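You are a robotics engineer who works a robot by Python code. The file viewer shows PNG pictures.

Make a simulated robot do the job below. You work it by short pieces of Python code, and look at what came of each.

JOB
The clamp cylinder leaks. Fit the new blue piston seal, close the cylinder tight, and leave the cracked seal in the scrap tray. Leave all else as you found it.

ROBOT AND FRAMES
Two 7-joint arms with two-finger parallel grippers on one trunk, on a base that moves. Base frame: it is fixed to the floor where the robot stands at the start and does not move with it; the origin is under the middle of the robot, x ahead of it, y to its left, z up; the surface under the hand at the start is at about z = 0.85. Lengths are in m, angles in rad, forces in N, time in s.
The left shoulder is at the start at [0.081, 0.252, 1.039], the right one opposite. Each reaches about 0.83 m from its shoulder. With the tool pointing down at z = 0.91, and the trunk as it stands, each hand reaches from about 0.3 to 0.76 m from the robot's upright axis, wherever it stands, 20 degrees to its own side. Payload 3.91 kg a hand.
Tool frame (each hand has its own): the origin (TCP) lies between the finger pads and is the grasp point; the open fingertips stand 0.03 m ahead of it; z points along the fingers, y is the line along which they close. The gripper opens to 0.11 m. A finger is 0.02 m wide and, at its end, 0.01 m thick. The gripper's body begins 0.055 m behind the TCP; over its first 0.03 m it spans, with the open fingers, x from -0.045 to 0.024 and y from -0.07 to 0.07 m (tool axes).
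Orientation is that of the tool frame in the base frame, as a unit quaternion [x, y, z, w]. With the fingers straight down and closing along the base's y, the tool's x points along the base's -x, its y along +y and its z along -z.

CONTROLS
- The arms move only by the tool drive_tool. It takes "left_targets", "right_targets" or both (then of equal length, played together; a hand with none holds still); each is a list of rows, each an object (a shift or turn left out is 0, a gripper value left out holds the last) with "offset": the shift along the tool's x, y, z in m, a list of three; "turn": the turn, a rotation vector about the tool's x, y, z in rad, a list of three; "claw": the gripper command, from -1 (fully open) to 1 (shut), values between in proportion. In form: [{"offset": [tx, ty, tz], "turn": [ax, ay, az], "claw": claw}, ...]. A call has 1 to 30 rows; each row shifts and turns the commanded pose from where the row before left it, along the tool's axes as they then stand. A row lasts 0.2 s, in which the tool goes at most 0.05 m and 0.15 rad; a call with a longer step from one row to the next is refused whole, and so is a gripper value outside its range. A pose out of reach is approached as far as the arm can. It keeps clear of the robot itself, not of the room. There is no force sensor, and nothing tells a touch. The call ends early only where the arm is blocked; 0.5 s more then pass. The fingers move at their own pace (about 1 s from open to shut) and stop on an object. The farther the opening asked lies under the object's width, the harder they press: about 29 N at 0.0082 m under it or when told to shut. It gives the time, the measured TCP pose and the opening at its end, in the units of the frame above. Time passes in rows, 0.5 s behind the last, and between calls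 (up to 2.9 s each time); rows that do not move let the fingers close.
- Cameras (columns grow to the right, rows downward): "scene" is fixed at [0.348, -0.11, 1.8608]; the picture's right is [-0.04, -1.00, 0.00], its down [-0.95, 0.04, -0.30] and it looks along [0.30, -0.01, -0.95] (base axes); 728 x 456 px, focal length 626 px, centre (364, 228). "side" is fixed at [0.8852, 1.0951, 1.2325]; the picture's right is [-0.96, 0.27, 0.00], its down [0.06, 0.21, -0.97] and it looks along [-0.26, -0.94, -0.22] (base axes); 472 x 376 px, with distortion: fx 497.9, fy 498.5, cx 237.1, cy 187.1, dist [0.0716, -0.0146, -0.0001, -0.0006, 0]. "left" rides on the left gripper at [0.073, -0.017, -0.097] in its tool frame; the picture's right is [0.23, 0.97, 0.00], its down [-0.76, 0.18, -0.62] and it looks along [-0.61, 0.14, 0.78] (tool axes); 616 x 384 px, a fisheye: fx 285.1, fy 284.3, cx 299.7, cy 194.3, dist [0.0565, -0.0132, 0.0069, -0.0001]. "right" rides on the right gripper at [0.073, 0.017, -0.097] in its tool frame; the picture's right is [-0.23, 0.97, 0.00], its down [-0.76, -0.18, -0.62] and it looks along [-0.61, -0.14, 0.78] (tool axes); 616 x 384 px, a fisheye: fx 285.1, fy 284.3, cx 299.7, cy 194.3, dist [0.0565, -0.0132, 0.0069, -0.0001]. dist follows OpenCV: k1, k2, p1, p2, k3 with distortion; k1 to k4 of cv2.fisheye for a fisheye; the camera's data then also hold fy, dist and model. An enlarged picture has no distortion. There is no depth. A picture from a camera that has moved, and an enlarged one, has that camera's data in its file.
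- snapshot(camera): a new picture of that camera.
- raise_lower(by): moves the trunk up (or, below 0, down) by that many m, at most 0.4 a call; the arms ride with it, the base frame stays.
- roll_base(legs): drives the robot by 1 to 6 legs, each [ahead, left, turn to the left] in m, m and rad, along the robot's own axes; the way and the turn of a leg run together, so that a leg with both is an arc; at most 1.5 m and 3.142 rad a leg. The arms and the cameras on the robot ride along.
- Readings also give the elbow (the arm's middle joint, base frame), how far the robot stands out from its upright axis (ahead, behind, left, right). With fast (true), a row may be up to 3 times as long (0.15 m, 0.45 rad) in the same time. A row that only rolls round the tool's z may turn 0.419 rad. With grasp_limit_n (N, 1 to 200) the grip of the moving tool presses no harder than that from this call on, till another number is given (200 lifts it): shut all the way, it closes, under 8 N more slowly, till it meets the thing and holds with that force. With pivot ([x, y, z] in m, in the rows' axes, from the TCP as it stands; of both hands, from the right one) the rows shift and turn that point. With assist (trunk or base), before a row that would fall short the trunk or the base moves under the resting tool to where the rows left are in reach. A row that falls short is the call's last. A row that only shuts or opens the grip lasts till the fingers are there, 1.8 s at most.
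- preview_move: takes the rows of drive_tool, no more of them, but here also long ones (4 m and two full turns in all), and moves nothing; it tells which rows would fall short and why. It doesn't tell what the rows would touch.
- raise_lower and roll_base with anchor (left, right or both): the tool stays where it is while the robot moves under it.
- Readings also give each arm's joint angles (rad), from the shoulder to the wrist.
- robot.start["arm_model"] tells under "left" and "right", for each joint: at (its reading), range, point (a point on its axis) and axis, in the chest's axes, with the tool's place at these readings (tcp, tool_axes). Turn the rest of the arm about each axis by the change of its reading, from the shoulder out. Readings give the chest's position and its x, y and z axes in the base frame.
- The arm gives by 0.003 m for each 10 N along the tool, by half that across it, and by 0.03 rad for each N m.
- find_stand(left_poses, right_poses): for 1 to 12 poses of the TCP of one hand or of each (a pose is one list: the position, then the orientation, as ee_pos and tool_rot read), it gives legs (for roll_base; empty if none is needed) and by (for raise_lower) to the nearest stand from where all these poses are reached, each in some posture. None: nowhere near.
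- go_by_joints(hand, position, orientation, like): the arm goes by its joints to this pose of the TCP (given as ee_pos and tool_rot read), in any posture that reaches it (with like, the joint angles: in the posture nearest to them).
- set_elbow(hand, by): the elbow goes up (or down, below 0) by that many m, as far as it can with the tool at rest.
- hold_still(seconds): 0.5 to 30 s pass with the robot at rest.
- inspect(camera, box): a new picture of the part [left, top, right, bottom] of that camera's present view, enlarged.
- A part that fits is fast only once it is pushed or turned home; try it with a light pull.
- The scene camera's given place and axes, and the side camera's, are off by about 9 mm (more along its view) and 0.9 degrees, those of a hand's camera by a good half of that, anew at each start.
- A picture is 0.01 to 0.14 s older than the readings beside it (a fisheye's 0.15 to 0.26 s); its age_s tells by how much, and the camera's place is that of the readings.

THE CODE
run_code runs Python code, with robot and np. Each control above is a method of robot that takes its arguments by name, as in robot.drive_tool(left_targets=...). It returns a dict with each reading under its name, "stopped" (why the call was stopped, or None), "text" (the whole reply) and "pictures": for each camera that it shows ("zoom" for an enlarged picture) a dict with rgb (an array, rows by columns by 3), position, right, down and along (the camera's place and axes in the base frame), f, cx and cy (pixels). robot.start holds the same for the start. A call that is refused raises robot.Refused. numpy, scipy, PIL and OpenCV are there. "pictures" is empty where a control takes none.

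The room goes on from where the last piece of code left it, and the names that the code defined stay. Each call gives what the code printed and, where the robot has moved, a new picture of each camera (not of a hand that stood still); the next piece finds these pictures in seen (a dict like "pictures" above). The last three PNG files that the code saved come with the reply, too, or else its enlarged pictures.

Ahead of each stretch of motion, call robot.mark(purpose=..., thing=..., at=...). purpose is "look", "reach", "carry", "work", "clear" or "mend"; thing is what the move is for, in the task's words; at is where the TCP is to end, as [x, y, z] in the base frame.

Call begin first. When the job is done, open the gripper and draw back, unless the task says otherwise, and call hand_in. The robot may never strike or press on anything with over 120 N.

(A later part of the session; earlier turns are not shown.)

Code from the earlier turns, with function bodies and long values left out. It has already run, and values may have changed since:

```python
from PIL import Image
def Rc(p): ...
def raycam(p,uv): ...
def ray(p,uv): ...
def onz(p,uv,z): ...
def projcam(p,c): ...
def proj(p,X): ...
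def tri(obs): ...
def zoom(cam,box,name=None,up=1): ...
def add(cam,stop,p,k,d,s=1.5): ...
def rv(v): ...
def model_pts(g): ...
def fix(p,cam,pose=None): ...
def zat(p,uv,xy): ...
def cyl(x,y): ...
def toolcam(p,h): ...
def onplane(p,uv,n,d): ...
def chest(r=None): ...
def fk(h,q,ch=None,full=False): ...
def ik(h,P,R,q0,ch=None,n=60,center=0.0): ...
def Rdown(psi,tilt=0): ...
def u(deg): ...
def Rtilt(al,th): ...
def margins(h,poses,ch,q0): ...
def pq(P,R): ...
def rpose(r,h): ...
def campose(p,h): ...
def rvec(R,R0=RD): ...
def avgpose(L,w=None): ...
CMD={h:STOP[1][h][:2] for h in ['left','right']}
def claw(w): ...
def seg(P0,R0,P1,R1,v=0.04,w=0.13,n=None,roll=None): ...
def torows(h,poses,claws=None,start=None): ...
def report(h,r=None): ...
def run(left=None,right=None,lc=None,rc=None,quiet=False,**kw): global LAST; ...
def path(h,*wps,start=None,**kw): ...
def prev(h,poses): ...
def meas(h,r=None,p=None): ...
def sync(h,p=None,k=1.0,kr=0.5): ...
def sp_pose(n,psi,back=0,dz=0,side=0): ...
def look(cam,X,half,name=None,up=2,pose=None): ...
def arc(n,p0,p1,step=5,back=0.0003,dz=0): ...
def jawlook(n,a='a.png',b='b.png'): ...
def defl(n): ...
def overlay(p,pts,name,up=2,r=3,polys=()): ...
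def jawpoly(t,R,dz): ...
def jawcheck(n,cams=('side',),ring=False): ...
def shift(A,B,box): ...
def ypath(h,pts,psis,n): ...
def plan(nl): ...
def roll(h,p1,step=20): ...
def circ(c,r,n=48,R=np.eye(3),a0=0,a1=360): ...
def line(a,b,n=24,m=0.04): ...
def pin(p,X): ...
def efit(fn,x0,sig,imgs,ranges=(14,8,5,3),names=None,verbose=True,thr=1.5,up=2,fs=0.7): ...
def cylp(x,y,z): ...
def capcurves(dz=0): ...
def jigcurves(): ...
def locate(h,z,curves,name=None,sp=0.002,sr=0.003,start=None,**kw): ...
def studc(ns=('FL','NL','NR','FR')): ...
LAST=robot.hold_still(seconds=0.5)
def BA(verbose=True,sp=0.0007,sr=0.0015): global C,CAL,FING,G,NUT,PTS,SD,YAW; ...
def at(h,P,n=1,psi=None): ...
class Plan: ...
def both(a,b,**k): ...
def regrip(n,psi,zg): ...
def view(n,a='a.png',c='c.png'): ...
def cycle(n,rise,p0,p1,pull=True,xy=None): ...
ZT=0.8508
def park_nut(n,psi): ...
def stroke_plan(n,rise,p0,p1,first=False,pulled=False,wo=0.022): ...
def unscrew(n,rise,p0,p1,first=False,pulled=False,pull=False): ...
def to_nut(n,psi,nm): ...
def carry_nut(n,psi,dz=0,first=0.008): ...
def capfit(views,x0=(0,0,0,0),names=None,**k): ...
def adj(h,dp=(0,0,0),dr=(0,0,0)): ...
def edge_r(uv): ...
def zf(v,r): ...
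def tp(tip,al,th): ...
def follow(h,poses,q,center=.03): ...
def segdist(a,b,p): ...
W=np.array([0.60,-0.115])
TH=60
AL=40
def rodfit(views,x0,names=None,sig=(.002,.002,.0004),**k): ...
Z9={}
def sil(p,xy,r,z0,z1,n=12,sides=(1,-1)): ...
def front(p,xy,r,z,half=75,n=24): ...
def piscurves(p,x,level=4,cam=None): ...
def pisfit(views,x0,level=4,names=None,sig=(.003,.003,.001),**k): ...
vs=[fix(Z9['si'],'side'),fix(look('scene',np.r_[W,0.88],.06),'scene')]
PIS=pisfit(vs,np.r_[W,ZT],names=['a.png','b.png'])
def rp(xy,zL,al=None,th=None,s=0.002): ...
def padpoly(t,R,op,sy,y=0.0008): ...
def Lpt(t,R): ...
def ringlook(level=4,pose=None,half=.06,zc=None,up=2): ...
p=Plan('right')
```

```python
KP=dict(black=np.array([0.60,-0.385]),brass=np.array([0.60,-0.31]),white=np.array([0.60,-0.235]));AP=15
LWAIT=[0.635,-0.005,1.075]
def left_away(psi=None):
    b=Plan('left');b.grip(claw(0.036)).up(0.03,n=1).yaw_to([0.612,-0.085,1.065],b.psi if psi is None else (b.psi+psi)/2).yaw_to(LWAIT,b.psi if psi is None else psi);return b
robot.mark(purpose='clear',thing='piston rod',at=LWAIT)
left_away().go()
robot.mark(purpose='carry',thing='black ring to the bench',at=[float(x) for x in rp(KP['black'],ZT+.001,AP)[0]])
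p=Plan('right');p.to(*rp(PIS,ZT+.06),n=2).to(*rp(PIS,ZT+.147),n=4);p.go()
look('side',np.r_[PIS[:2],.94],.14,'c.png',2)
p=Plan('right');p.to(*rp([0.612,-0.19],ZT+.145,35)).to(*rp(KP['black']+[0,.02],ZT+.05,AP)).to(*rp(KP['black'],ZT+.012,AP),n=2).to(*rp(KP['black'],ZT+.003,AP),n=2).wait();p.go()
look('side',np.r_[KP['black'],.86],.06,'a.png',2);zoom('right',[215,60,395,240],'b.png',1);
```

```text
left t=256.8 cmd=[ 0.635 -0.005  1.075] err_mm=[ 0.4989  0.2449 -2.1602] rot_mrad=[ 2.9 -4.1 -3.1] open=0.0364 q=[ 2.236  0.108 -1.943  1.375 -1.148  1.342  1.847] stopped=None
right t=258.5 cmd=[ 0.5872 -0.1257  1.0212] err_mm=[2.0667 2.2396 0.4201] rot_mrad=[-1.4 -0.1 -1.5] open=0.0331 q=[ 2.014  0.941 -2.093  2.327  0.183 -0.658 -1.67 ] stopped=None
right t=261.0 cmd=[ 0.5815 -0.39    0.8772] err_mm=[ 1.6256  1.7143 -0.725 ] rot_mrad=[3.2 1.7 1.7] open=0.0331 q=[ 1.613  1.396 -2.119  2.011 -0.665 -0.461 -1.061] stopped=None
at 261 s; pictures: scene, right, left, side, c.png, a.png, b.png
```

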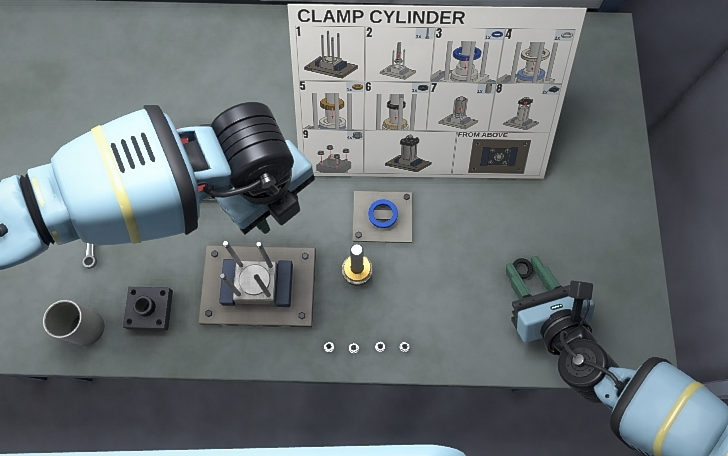

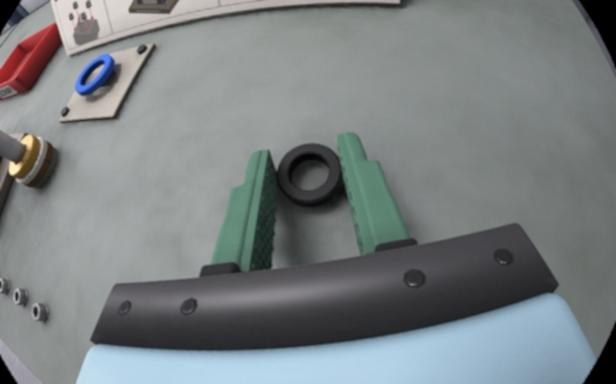

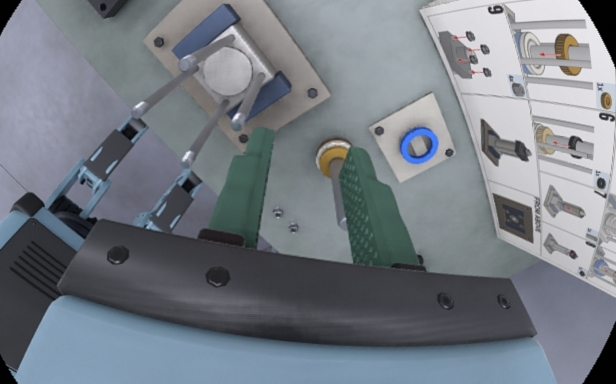

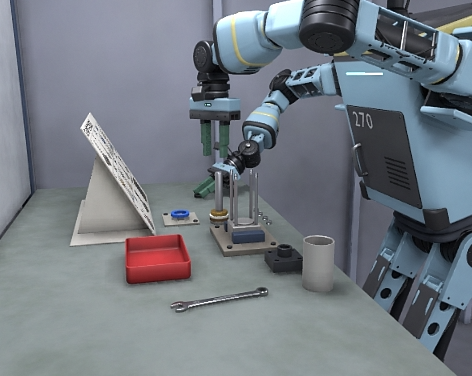

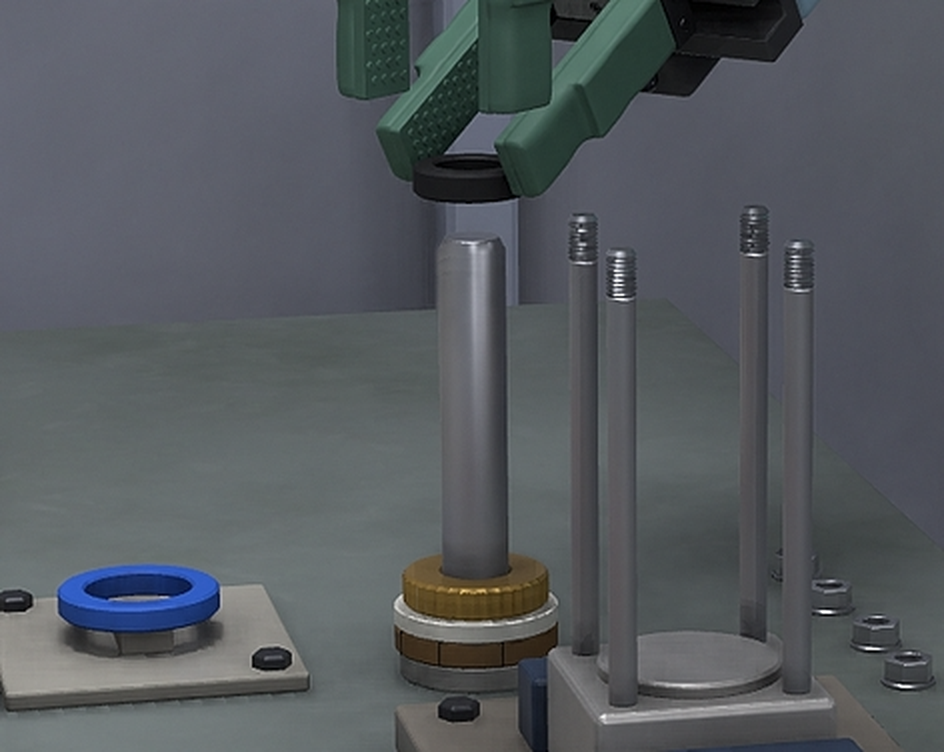

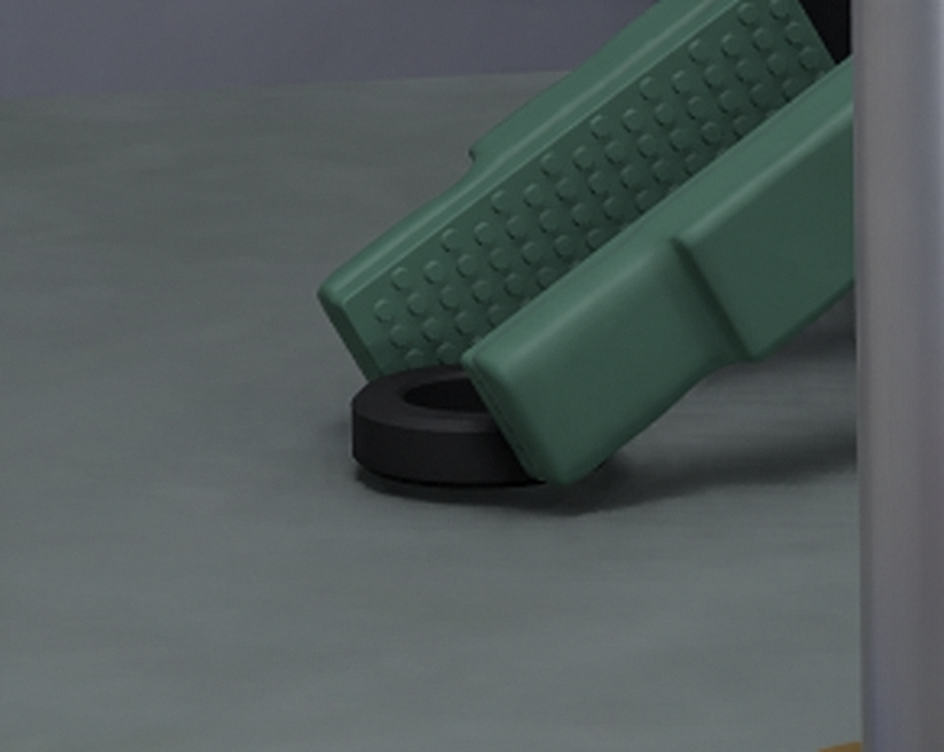

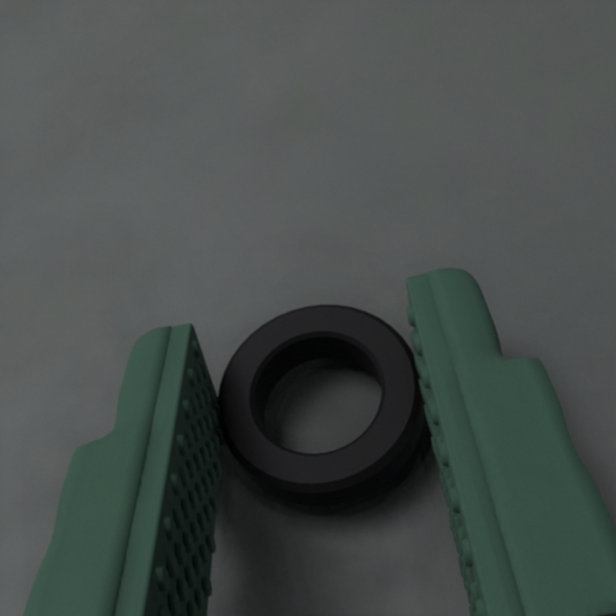

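```python
p=Plan('right');p.to(*rp(KP['black'],ZT+.0012,AP),n=1).wait().grip(claw(0.046));p.go()
def pismeasure(level,names=('a.png','b.png')):
    global PIS
    vs=[fix(look('side',np.r_[PIS[:2],0.88],.06),'side'),fix(look('scene',np.r_[PIS[:2],0.91],.06),'scene')]
    old=PIS.copy();PIS=efit(lambda x:[(vs[0],piscurves(vs[0],x,level)),(vs[1],piscurves(vs[1],x,level)+[circ(x+[0,0,.134],.0077)])],PIS,(.003,.003,.0003),vs,names=list(names),up=2)
    print('piston',PIS,'moved mm',(PIS-old)*1000)
pismeasure(3,(None,'c.png'))
robot.mark(purpose='reach',thing='brass piston nut',at=[float(x) for x in rp(PIS,ZT+.0234)[0]])
adj('right',(0.8,0.6,0))
def to_piston(hL,w,via=None):
    p=Plan('right');p.up(0.022,n=1).to(*rp(PIS[:2]+[-.035,-.075],ZT+max(hL+.012,.035),33),c=claw(w)).to(*rp(PIS,ZT+hL+.006,s=-.03),n=2).to(*rp(PIS,ZT+hL+.003),n=2).wait();p.go()
to_piston(.0234,.06)
tt,zr,zs=ringlook(3,up=1)
```

```text
right t=261.8 cmd=[ 0.5815 -0.39    0.8754] err_mm=[ 1.0135 -1.1162  0.1452] rot_mrad=[2.8 1.7 1.5] open=0.046 q=[ 1.606  1.395 -2.117  2.004 -0.677 -0.461 -1.051] stopped=None
efit inliers 137 of 201 / 208
piston [ 0.6021 -0.1132  0.85  ] moved mm [ 0.2499  0.1984 -0.7383]
right t=264.2 cmd=[ 0.5875 -0.1255  0.9006] err_mm=[1.0733 0.4582 0.7707] rot_mrad=[ 1.7 -0.8 -2.2] open=0.0598 q=[ 1.703  0.855 -2.133  2.128 -0.295 -0.642 -1.415] stopped=None
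efit inliers 40 of 50 / 80
right vision-cmd mm [-1.9706 -1.6959  2.6172] mrad [ 0.5569 -1.0749 -1.5937]  vision-reading mm [-2.9588 -1.7578  1.8056]
L h mm 29.042136409669016 s -0.5720427771654534 left -0.07237172243997596
at 264 s; pictures: scene, right, side, c.png, a.png, b.png
```

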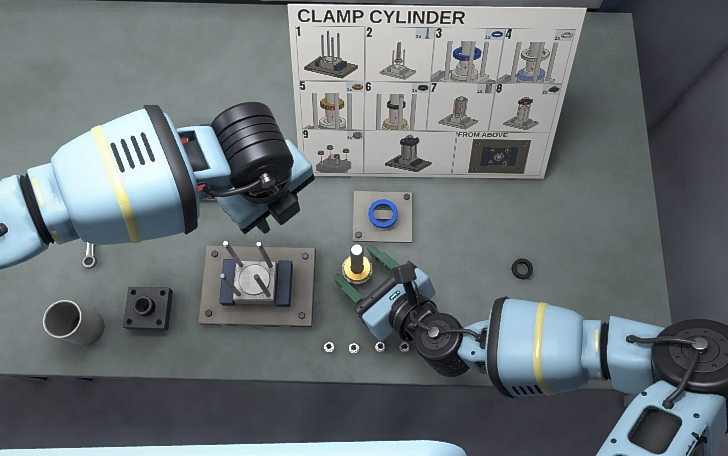

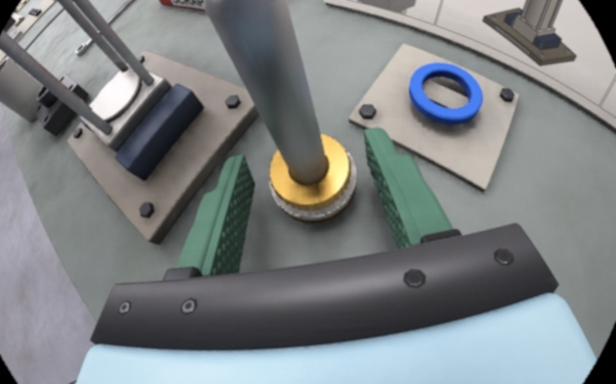

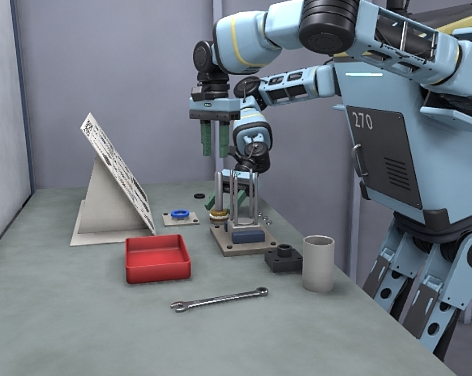

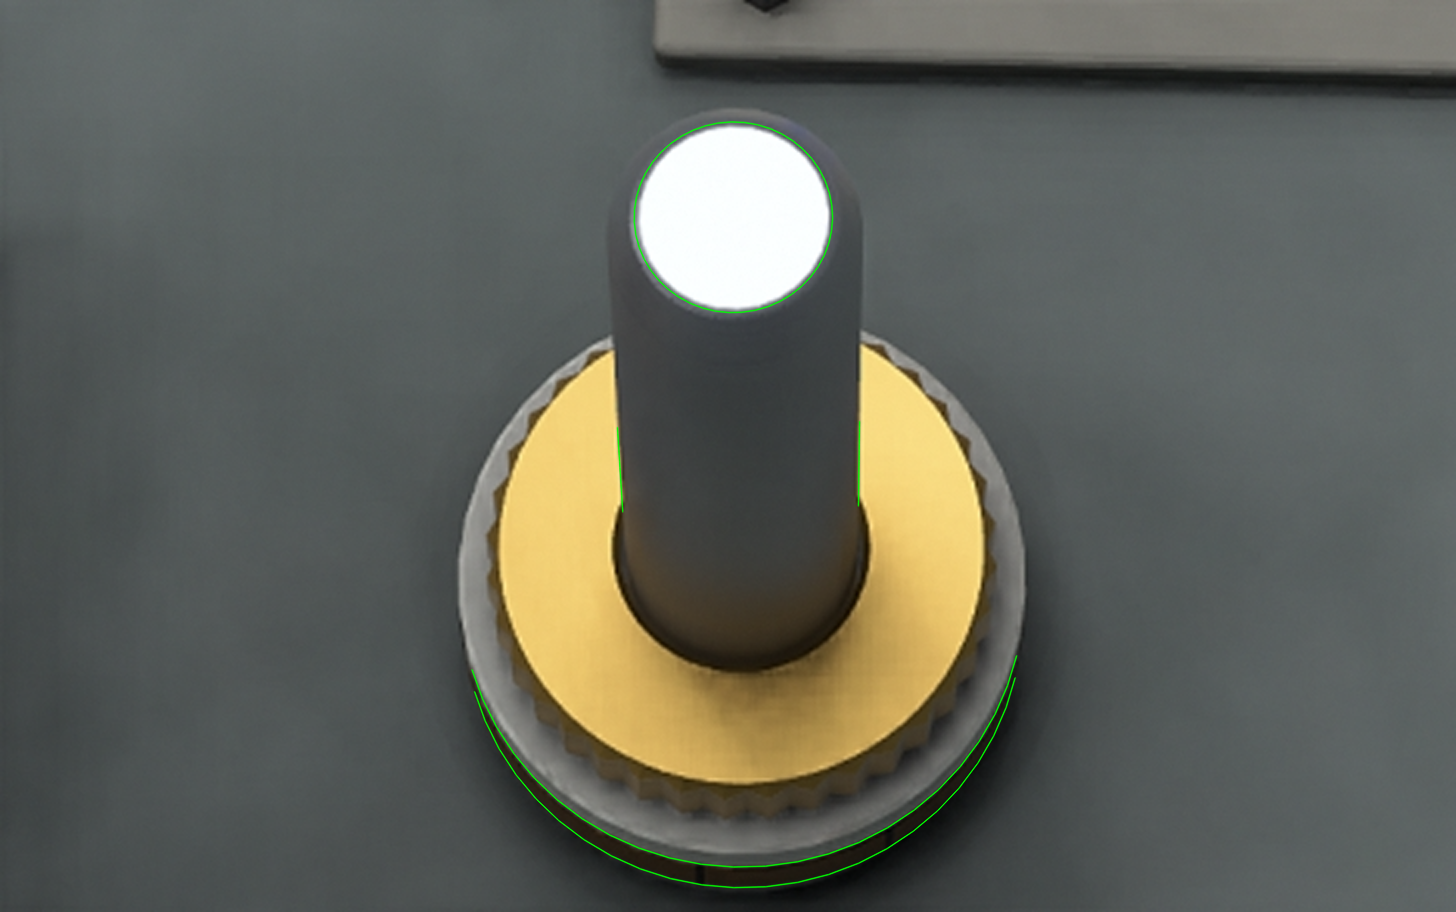

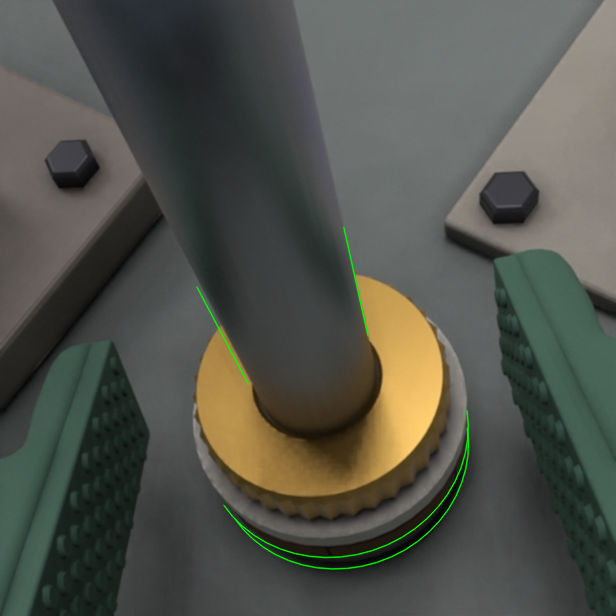

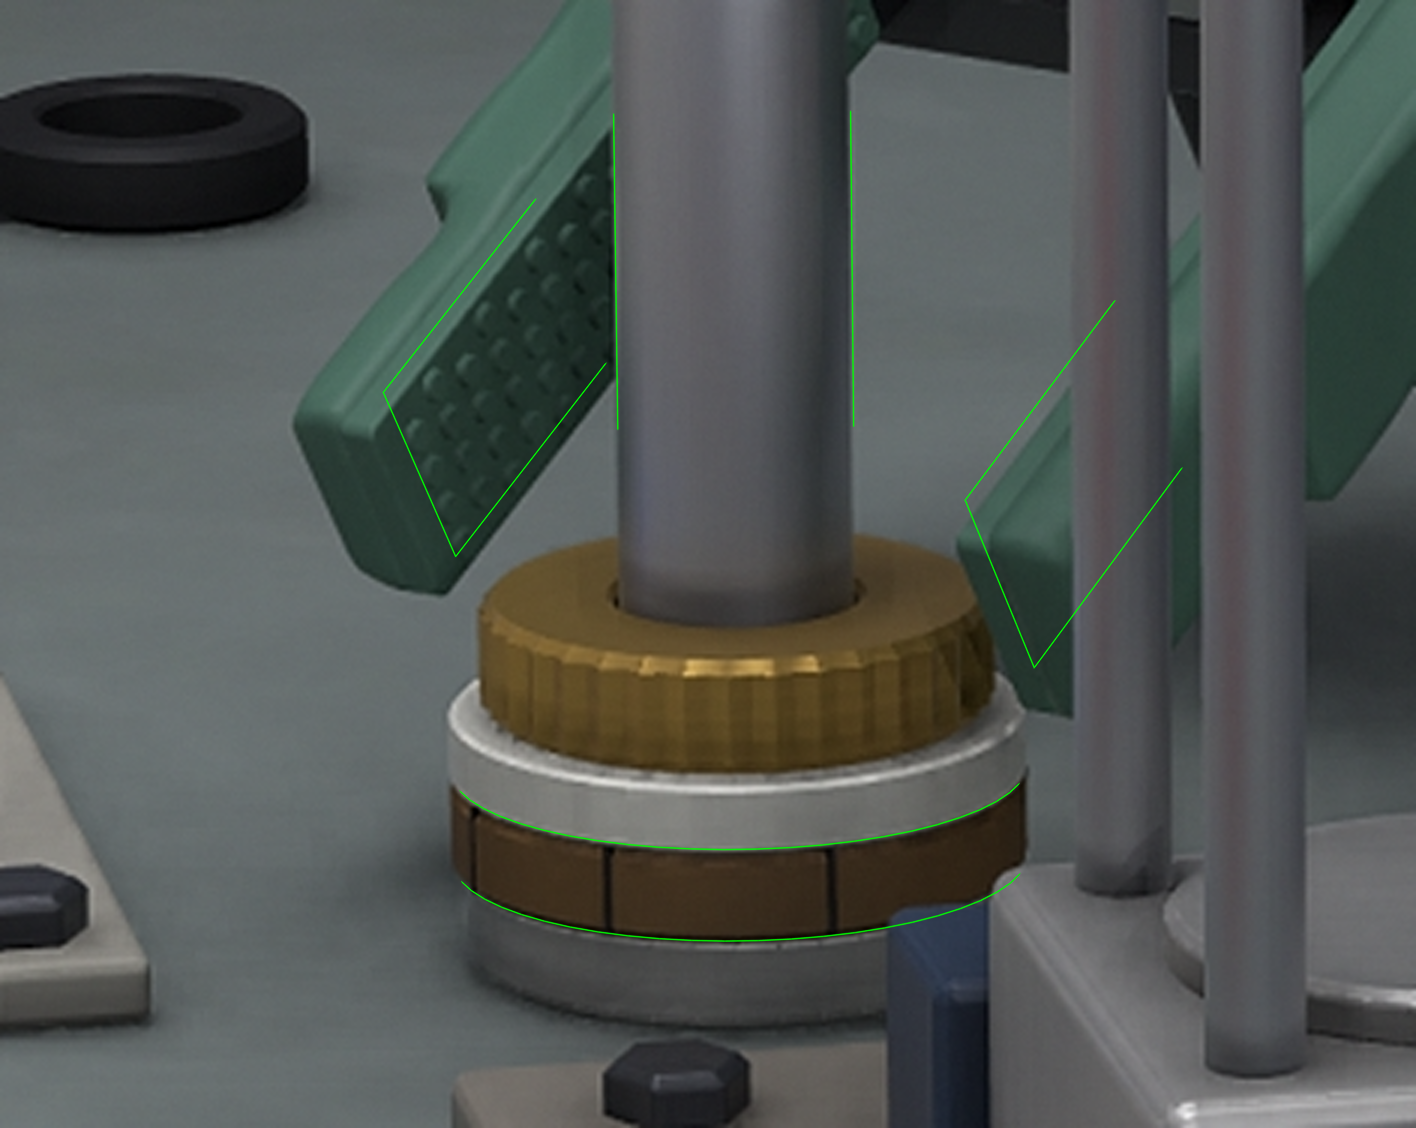

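```python
ZT=0.8500
def topcurves(p,x,level):
    xy=x[:2];z=x[2];cs=sil(p,xy,.010,z+.05,z+.09,16)
    if level==4: cs+=[front(p,xy,.017,z+.033,80),front(p,xy,.0204,z+.0322,90)]
    if level==3: cs+=[front(p,xy,.0204,z+.0322,130,40)]
    if level==2: cs+=[front(p,xy,.02455,z+.0163,80)]
    return cs
def fingcurves(t,R,op):
    cs=[]
    for sy in (1,-1):
        P=padpoly(t,R,op,sy)
        if sy==1: cs+=[line(P[1]+(P[0]-P[1])*.8,P[1],14,.1),line(P[3],P[2],14,.1),line(P[1],P[2],12,.1)]
        else: cs+=[line(P[2],P[1],12,.1),line(P[2]+(P[3]-P[2])*.5,P[2],10,.1)]
    return cs
def ringlook(level=4,half=.06,up=1,curves=None,extra=None,rg=(8,5,3,2)):
    t,R=avgpose([CMD['right'],meas('right')]);op=LAST['right_opening'];L=Lpt(t,R)
    zr=zoom('right',[215,60,395,240]);zs=fix(look('side',L+[0,0,.005],half),'side')
    cs=curves if curves is not None else topcurves(fix(zr,'right'),PIS,level)
    def fn(x):
        T=(t+x[:3],rv(x[3:])@R);return [(fix(zr,'right',T),cs),(zs,fingcurves(*T,op))]
    x=efit(fn,np.zeros(6),[.0015]*3+[.003]*3,[zr,zs],names=['a.png','b.png'],ranges=rg,up=2)
    tt=(t+x[:3],rv(x[3:])@R);L=Lpt(*tt)
    print('vision-cmd mm',(tt[0]-CMD['right'][0])*1e3,'mrad',rvec(tt[1],CMD['right'][1])*1e3)
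    print('L h mm %.2f s %.2f left %.2f'%((L[2]-ZT)*1e3,(L[:2]-PIS[:2])@u(AL)*1e3,(L[:2]-PIS[:2])@u(AL+90)*1e3))
    return tt
tt=ringlook(3)
```

```text
efit inliers 73 of 86 / 134
vision-cmd mm [ 0.5675  0.6963 -1.3395] mrad [ 2.516   0.8422 -1.8554]
L h mm 25.88 s 2.91 left 0.19
at 264 s; pictures: a.png, b.png
```

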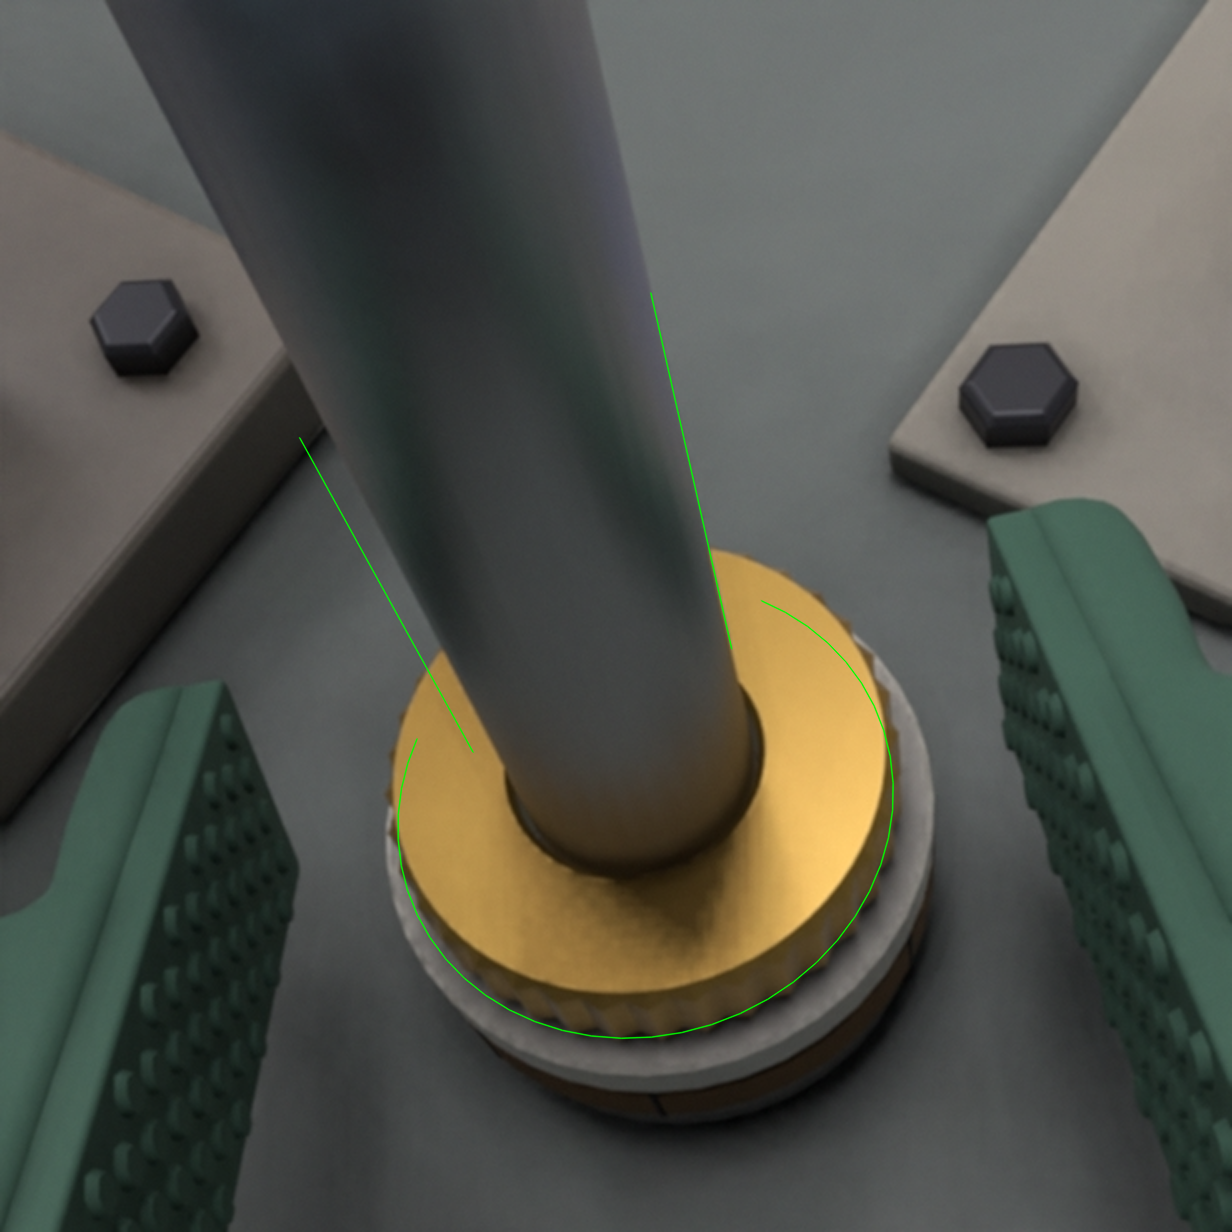

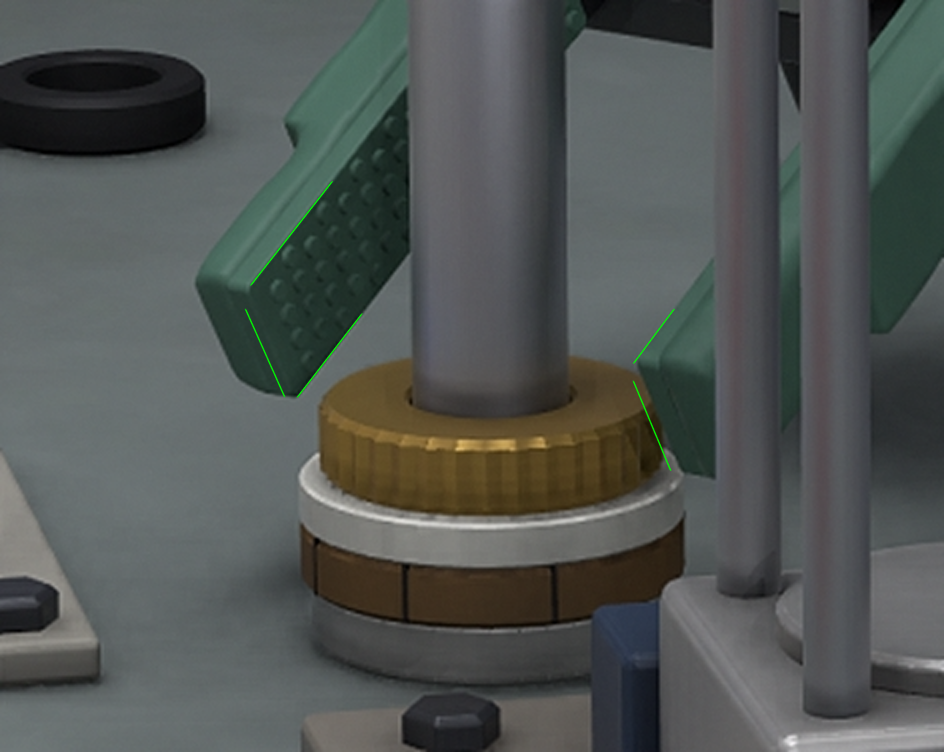

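```python
import inspect as _i
print(AL,TH)
tt=ringlook(3,rg=(30,16,8,4,2))
s=robot.snapshot(camera='scene')['pictures']['scene'];Image.fromarray(s['rgb']).resize((1456,912)).save('c.png')
```

```text
40 60
efit inliers 87 of 103 / 134
vision-cmd mm [-2.9698 -2.4293  1.17  ] mrad [ 4.7577 -1.4532 -1.5211]
L h mm 28.46 s -1.74 left 0.08
at 264 s; pictures: a.png, b.png, c.png
```

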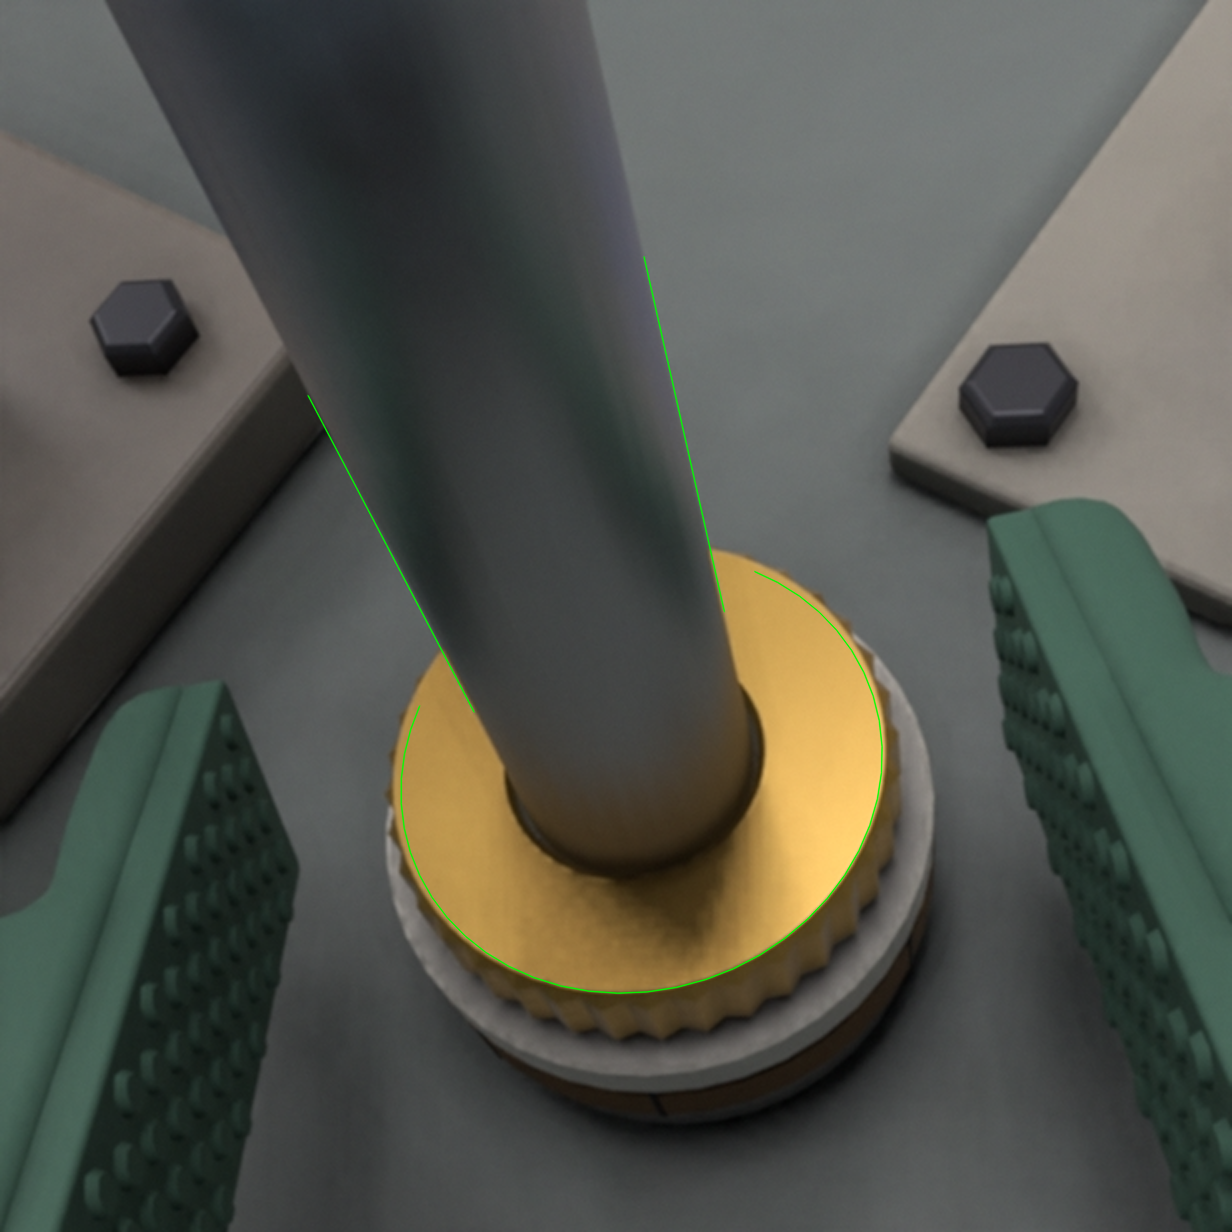

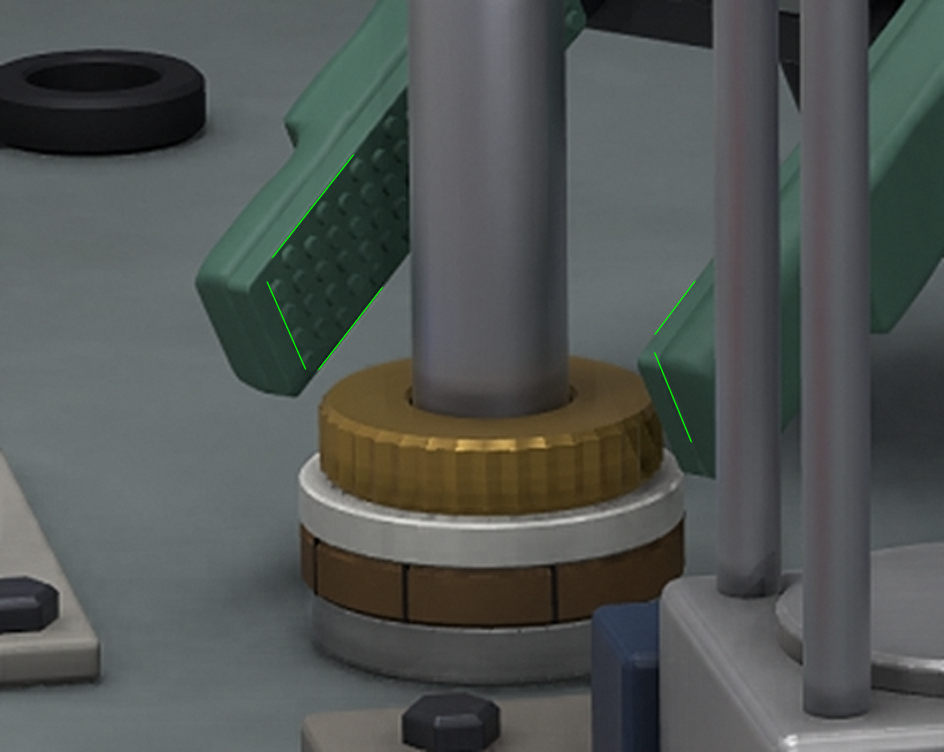

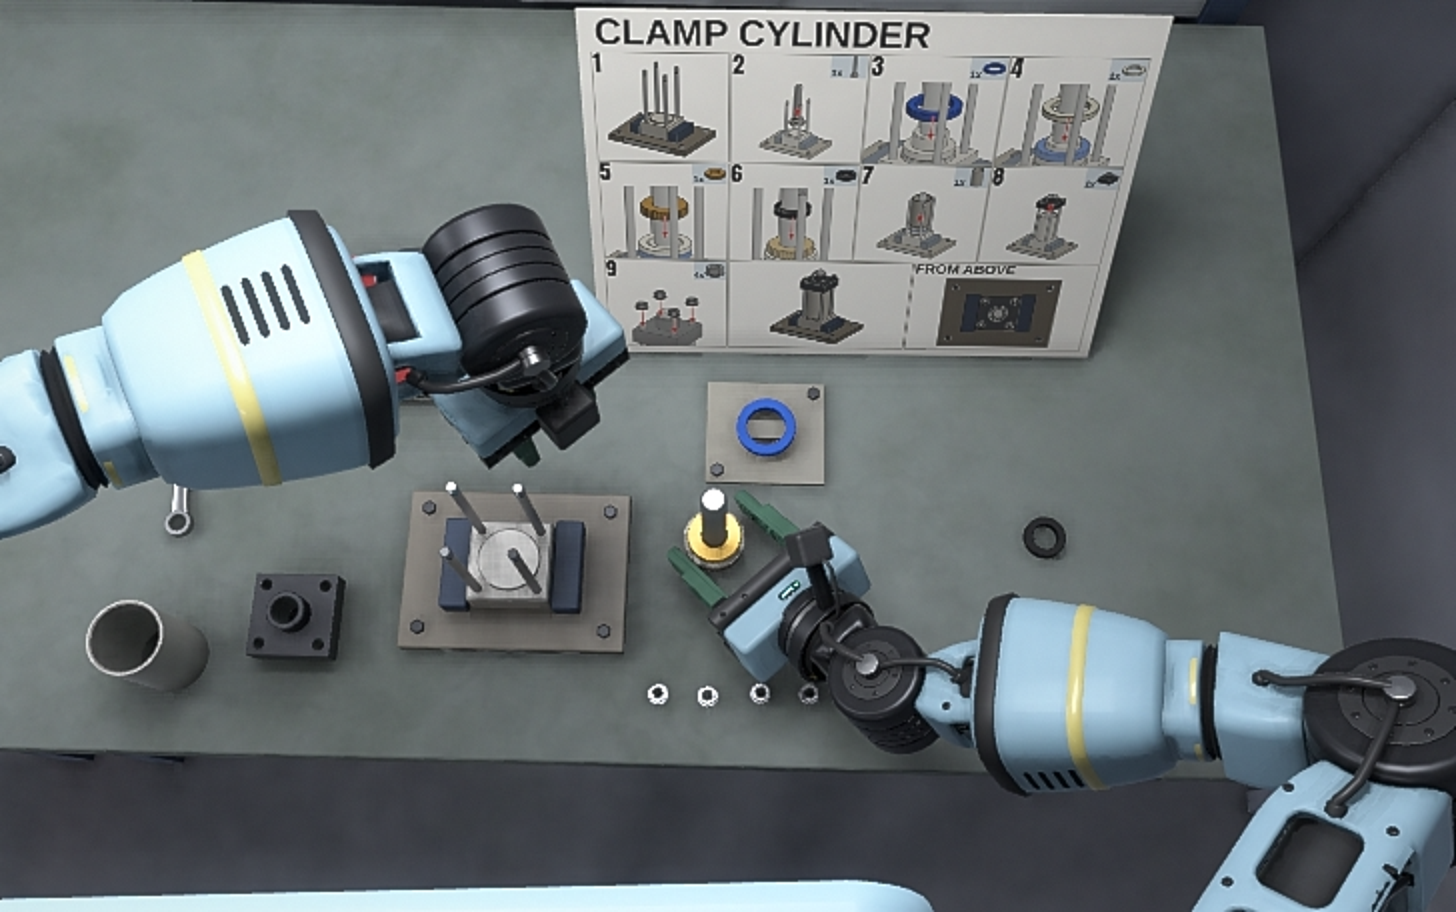

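```python
t,R=avgpose([CMD['right'],meas('right')]);op=LAST['right_opening'];L=Lpt(t,R)
zr=zoom('right',[215,60,395,240]);zs=fix(look('side',L+[0,0,.005],.06),'side')
def fn(x):
    T=(t+x[:3],rv(x[3:6])@R);p=fix(zr,'right',T)
    cs=sil(p,PIS[:2],.010,ZT+.05,ZT+.09,16)+[front(p,PIS[:2],.0210+x[6],ZT+.0322,140,40),front(p,PIS[:2],.02455,ZT+.0163,40,12)]
    return [(p,cs),(zs,fingcurves(*T,op))]
x=efit(fn,np.r_[-.002,-.0015,-.001,0,0,0,0],[.003]*3+[.003]*3+[.001],[zr,zs],names=['a.png','b.png'],ranges=(12,8,4,2),up=2)
tt=(t+x[:3],rv(x[3:6])@R);L=Lpt(*tt)
print(x*1e3,'vision-cmd mm',(tt[0]-CMD['right'][0])*1e3,'mrad',rvec(tt[1],CMD['right'][1])*1e3)
print('L h mm %.2f s %.2f left %.2f'%((L[2]-ZT)*1e3,(L[:2]-PIS[:2])@u(AL)*1e3,(L[:2]-PIS[:2])@u(AL+90)*1e3))
report('right')
```

```text
efit inliers 128 of 134 / 146
[-3.8177 -3.0667  0.8972  1.3992 -0.4288 -0.622  -0.0969] vision-cmd mm [-3.281  -2.8376  1.2825] mrad [ 2.2573 -0.8362 -1.7275]
L h mm 28.53 s -2.29 left -0.07
right t=264.2 cmd=[ 0.5875 -0.1255  0.9006] err_mm=[1.0733 0.4582 0.7707] rot_mrad=[ 1.7 -0.8 -2.2] open=0.0598 q=[ 1.703  0.855 -2.133  2.128 -0.295 -0.642 -1.415] stopped=None
at 264 s; pictures: a.png, b.png
```

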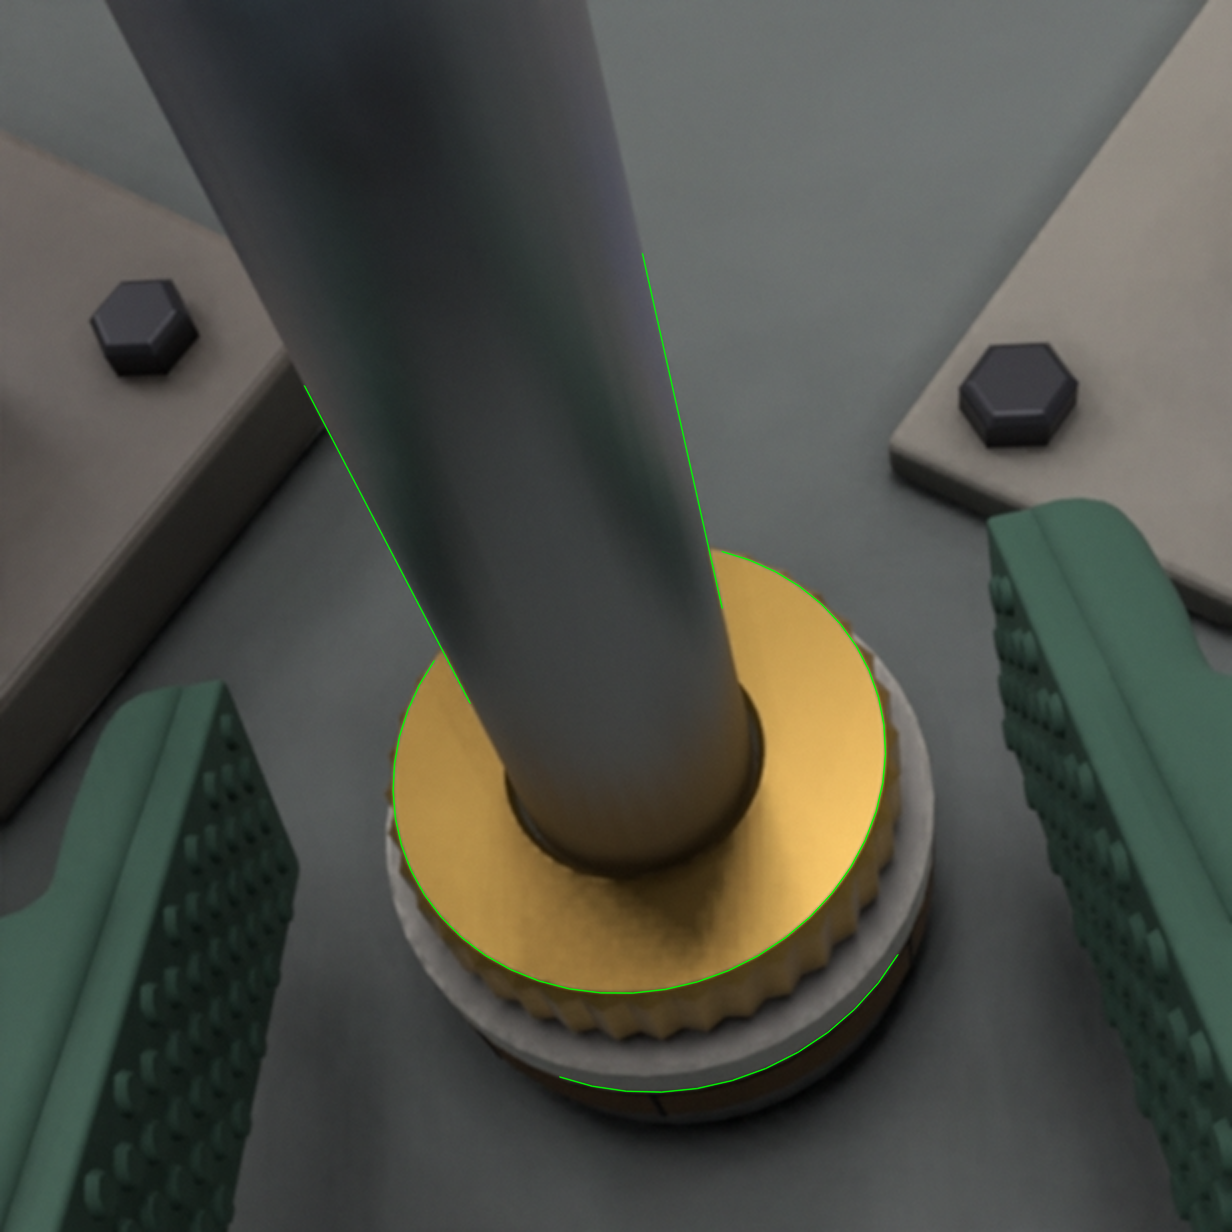

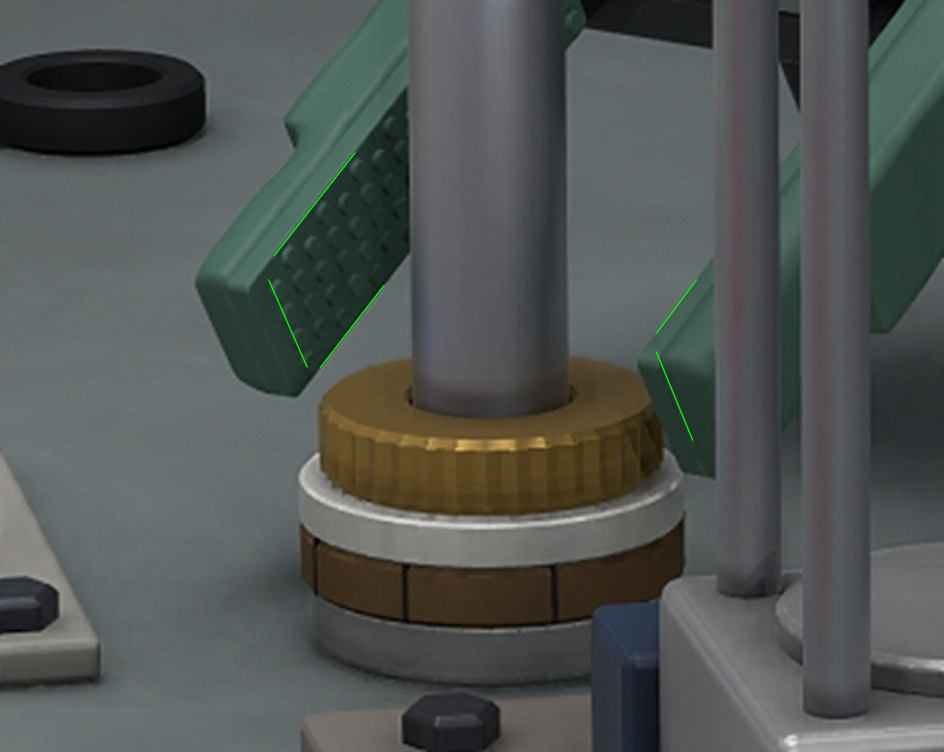

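```python
zr2=zoom('right',[170,40,440,300])
p=fix(zr2,'right',tt)
def padbox(t,R,op,zt=.03):
    out=[]
    for sg in(-1,1):
        out.append(np.array([t+R@[a,sg*op/2,b] for a,b in[(-.0097,-.01),(-.0097,zt),(.0097,zt),(.0097,-.01)]]))
    return out
im=Image.fromarray(zr2['rgb']).resize((zr2['rgb'].shape[1]*2,zr2['rgb'].shape[0]*2),Image.LANCZOS)
from PIL import ImageDraw
d=ImageDraw.Draw(im)
for c in padbox(*tt,op):
    d.line([tuple((q+.5)*2-.5) for q in proj(p,c)],fill=(255,0,0))
im.save('a.png')
```

```text
at 264 s; pictures: a.png
```

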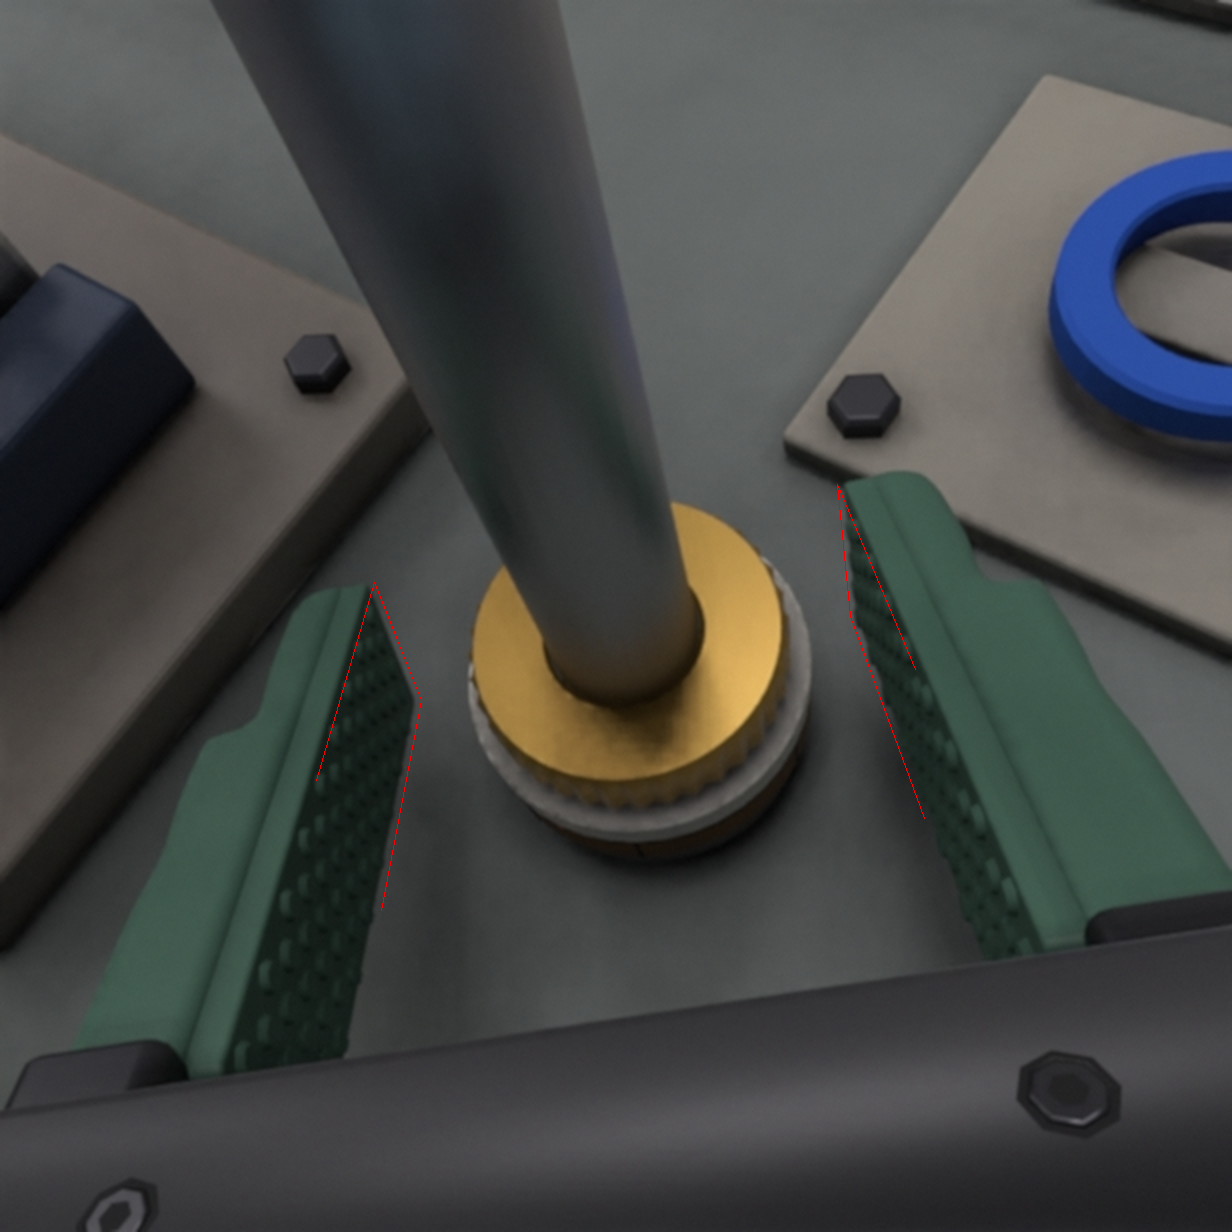

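```python
adj('right',np.r_[-3*u(AL),-1.2])
P,R=rp(PIS,ZT+0.0234)
robot.mark(purpose='reach',thing='brass piston nut',at=list(map(float,P)))
p=Plan('right');p.to(P,R,n=1).wait().grip(1);p.go();report('right')
z0=look('side',np.r_[PIS[:2],0.88],.06,'a.png')
robot.mark(purpose='work',thing='brass piston nut',at=list(map(float,P+[0,0,.004])))
p=Plan('right');p.up(0.004,n=1).wait();p.go();report('right')
z1=look('side',np.r_[PIS[:2],0.88],.06,'b.png')
zoom('right',[215,60,395,240],'c.png',2);None
```

```text
right t=265.7 cmd=[ 0.5875 -0.1255  0.8968] err_mm=[2.505  1.8036 0.9692] rot_mrad=[ 2.2 -2.  -1.7] open=0.0429 q=[ 1.696  0.846 -2.128  2.114 -0.3   -0.639 -1.41 ] stopped=None
right t=265.7 cmd=[ 0.5875 -0.1255  0.8968] err_mm=[2.505  1.8036 0.9692] rot_mrad=[ 2.2 -2.  -1.7] open=0.0429 q=[ 1.696  0.846 -2.128  2.114 -0.3   -0.639 -1.41 ] stopped=None
right t=266.4 cmd=[ 0.5875 -0.1255  0.9008] err_mm=[ 2.2705  2.6128 -0.5578] rot_mrad=[-1.2  2.5 -2.9] open=0.0431 q=[ 1.707  0.845 -2.133  2.121 -0.284 -0.642 -1.417] stopped=None
right t=266.4 cmd=[ 0.5875 -0.1255  0.9008] err_mm=[ 2.2705  2.6128 -0.5578] rot_mrad=[-1.2  2.5 -2.9] open=0.0431 q=[ 1.707  0.845 -2.133  2.121 -0.284 -0.642 -1.417] stopped=None
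at 266 s; pictures: scene, right, side, a.png, b.png, c.png
```

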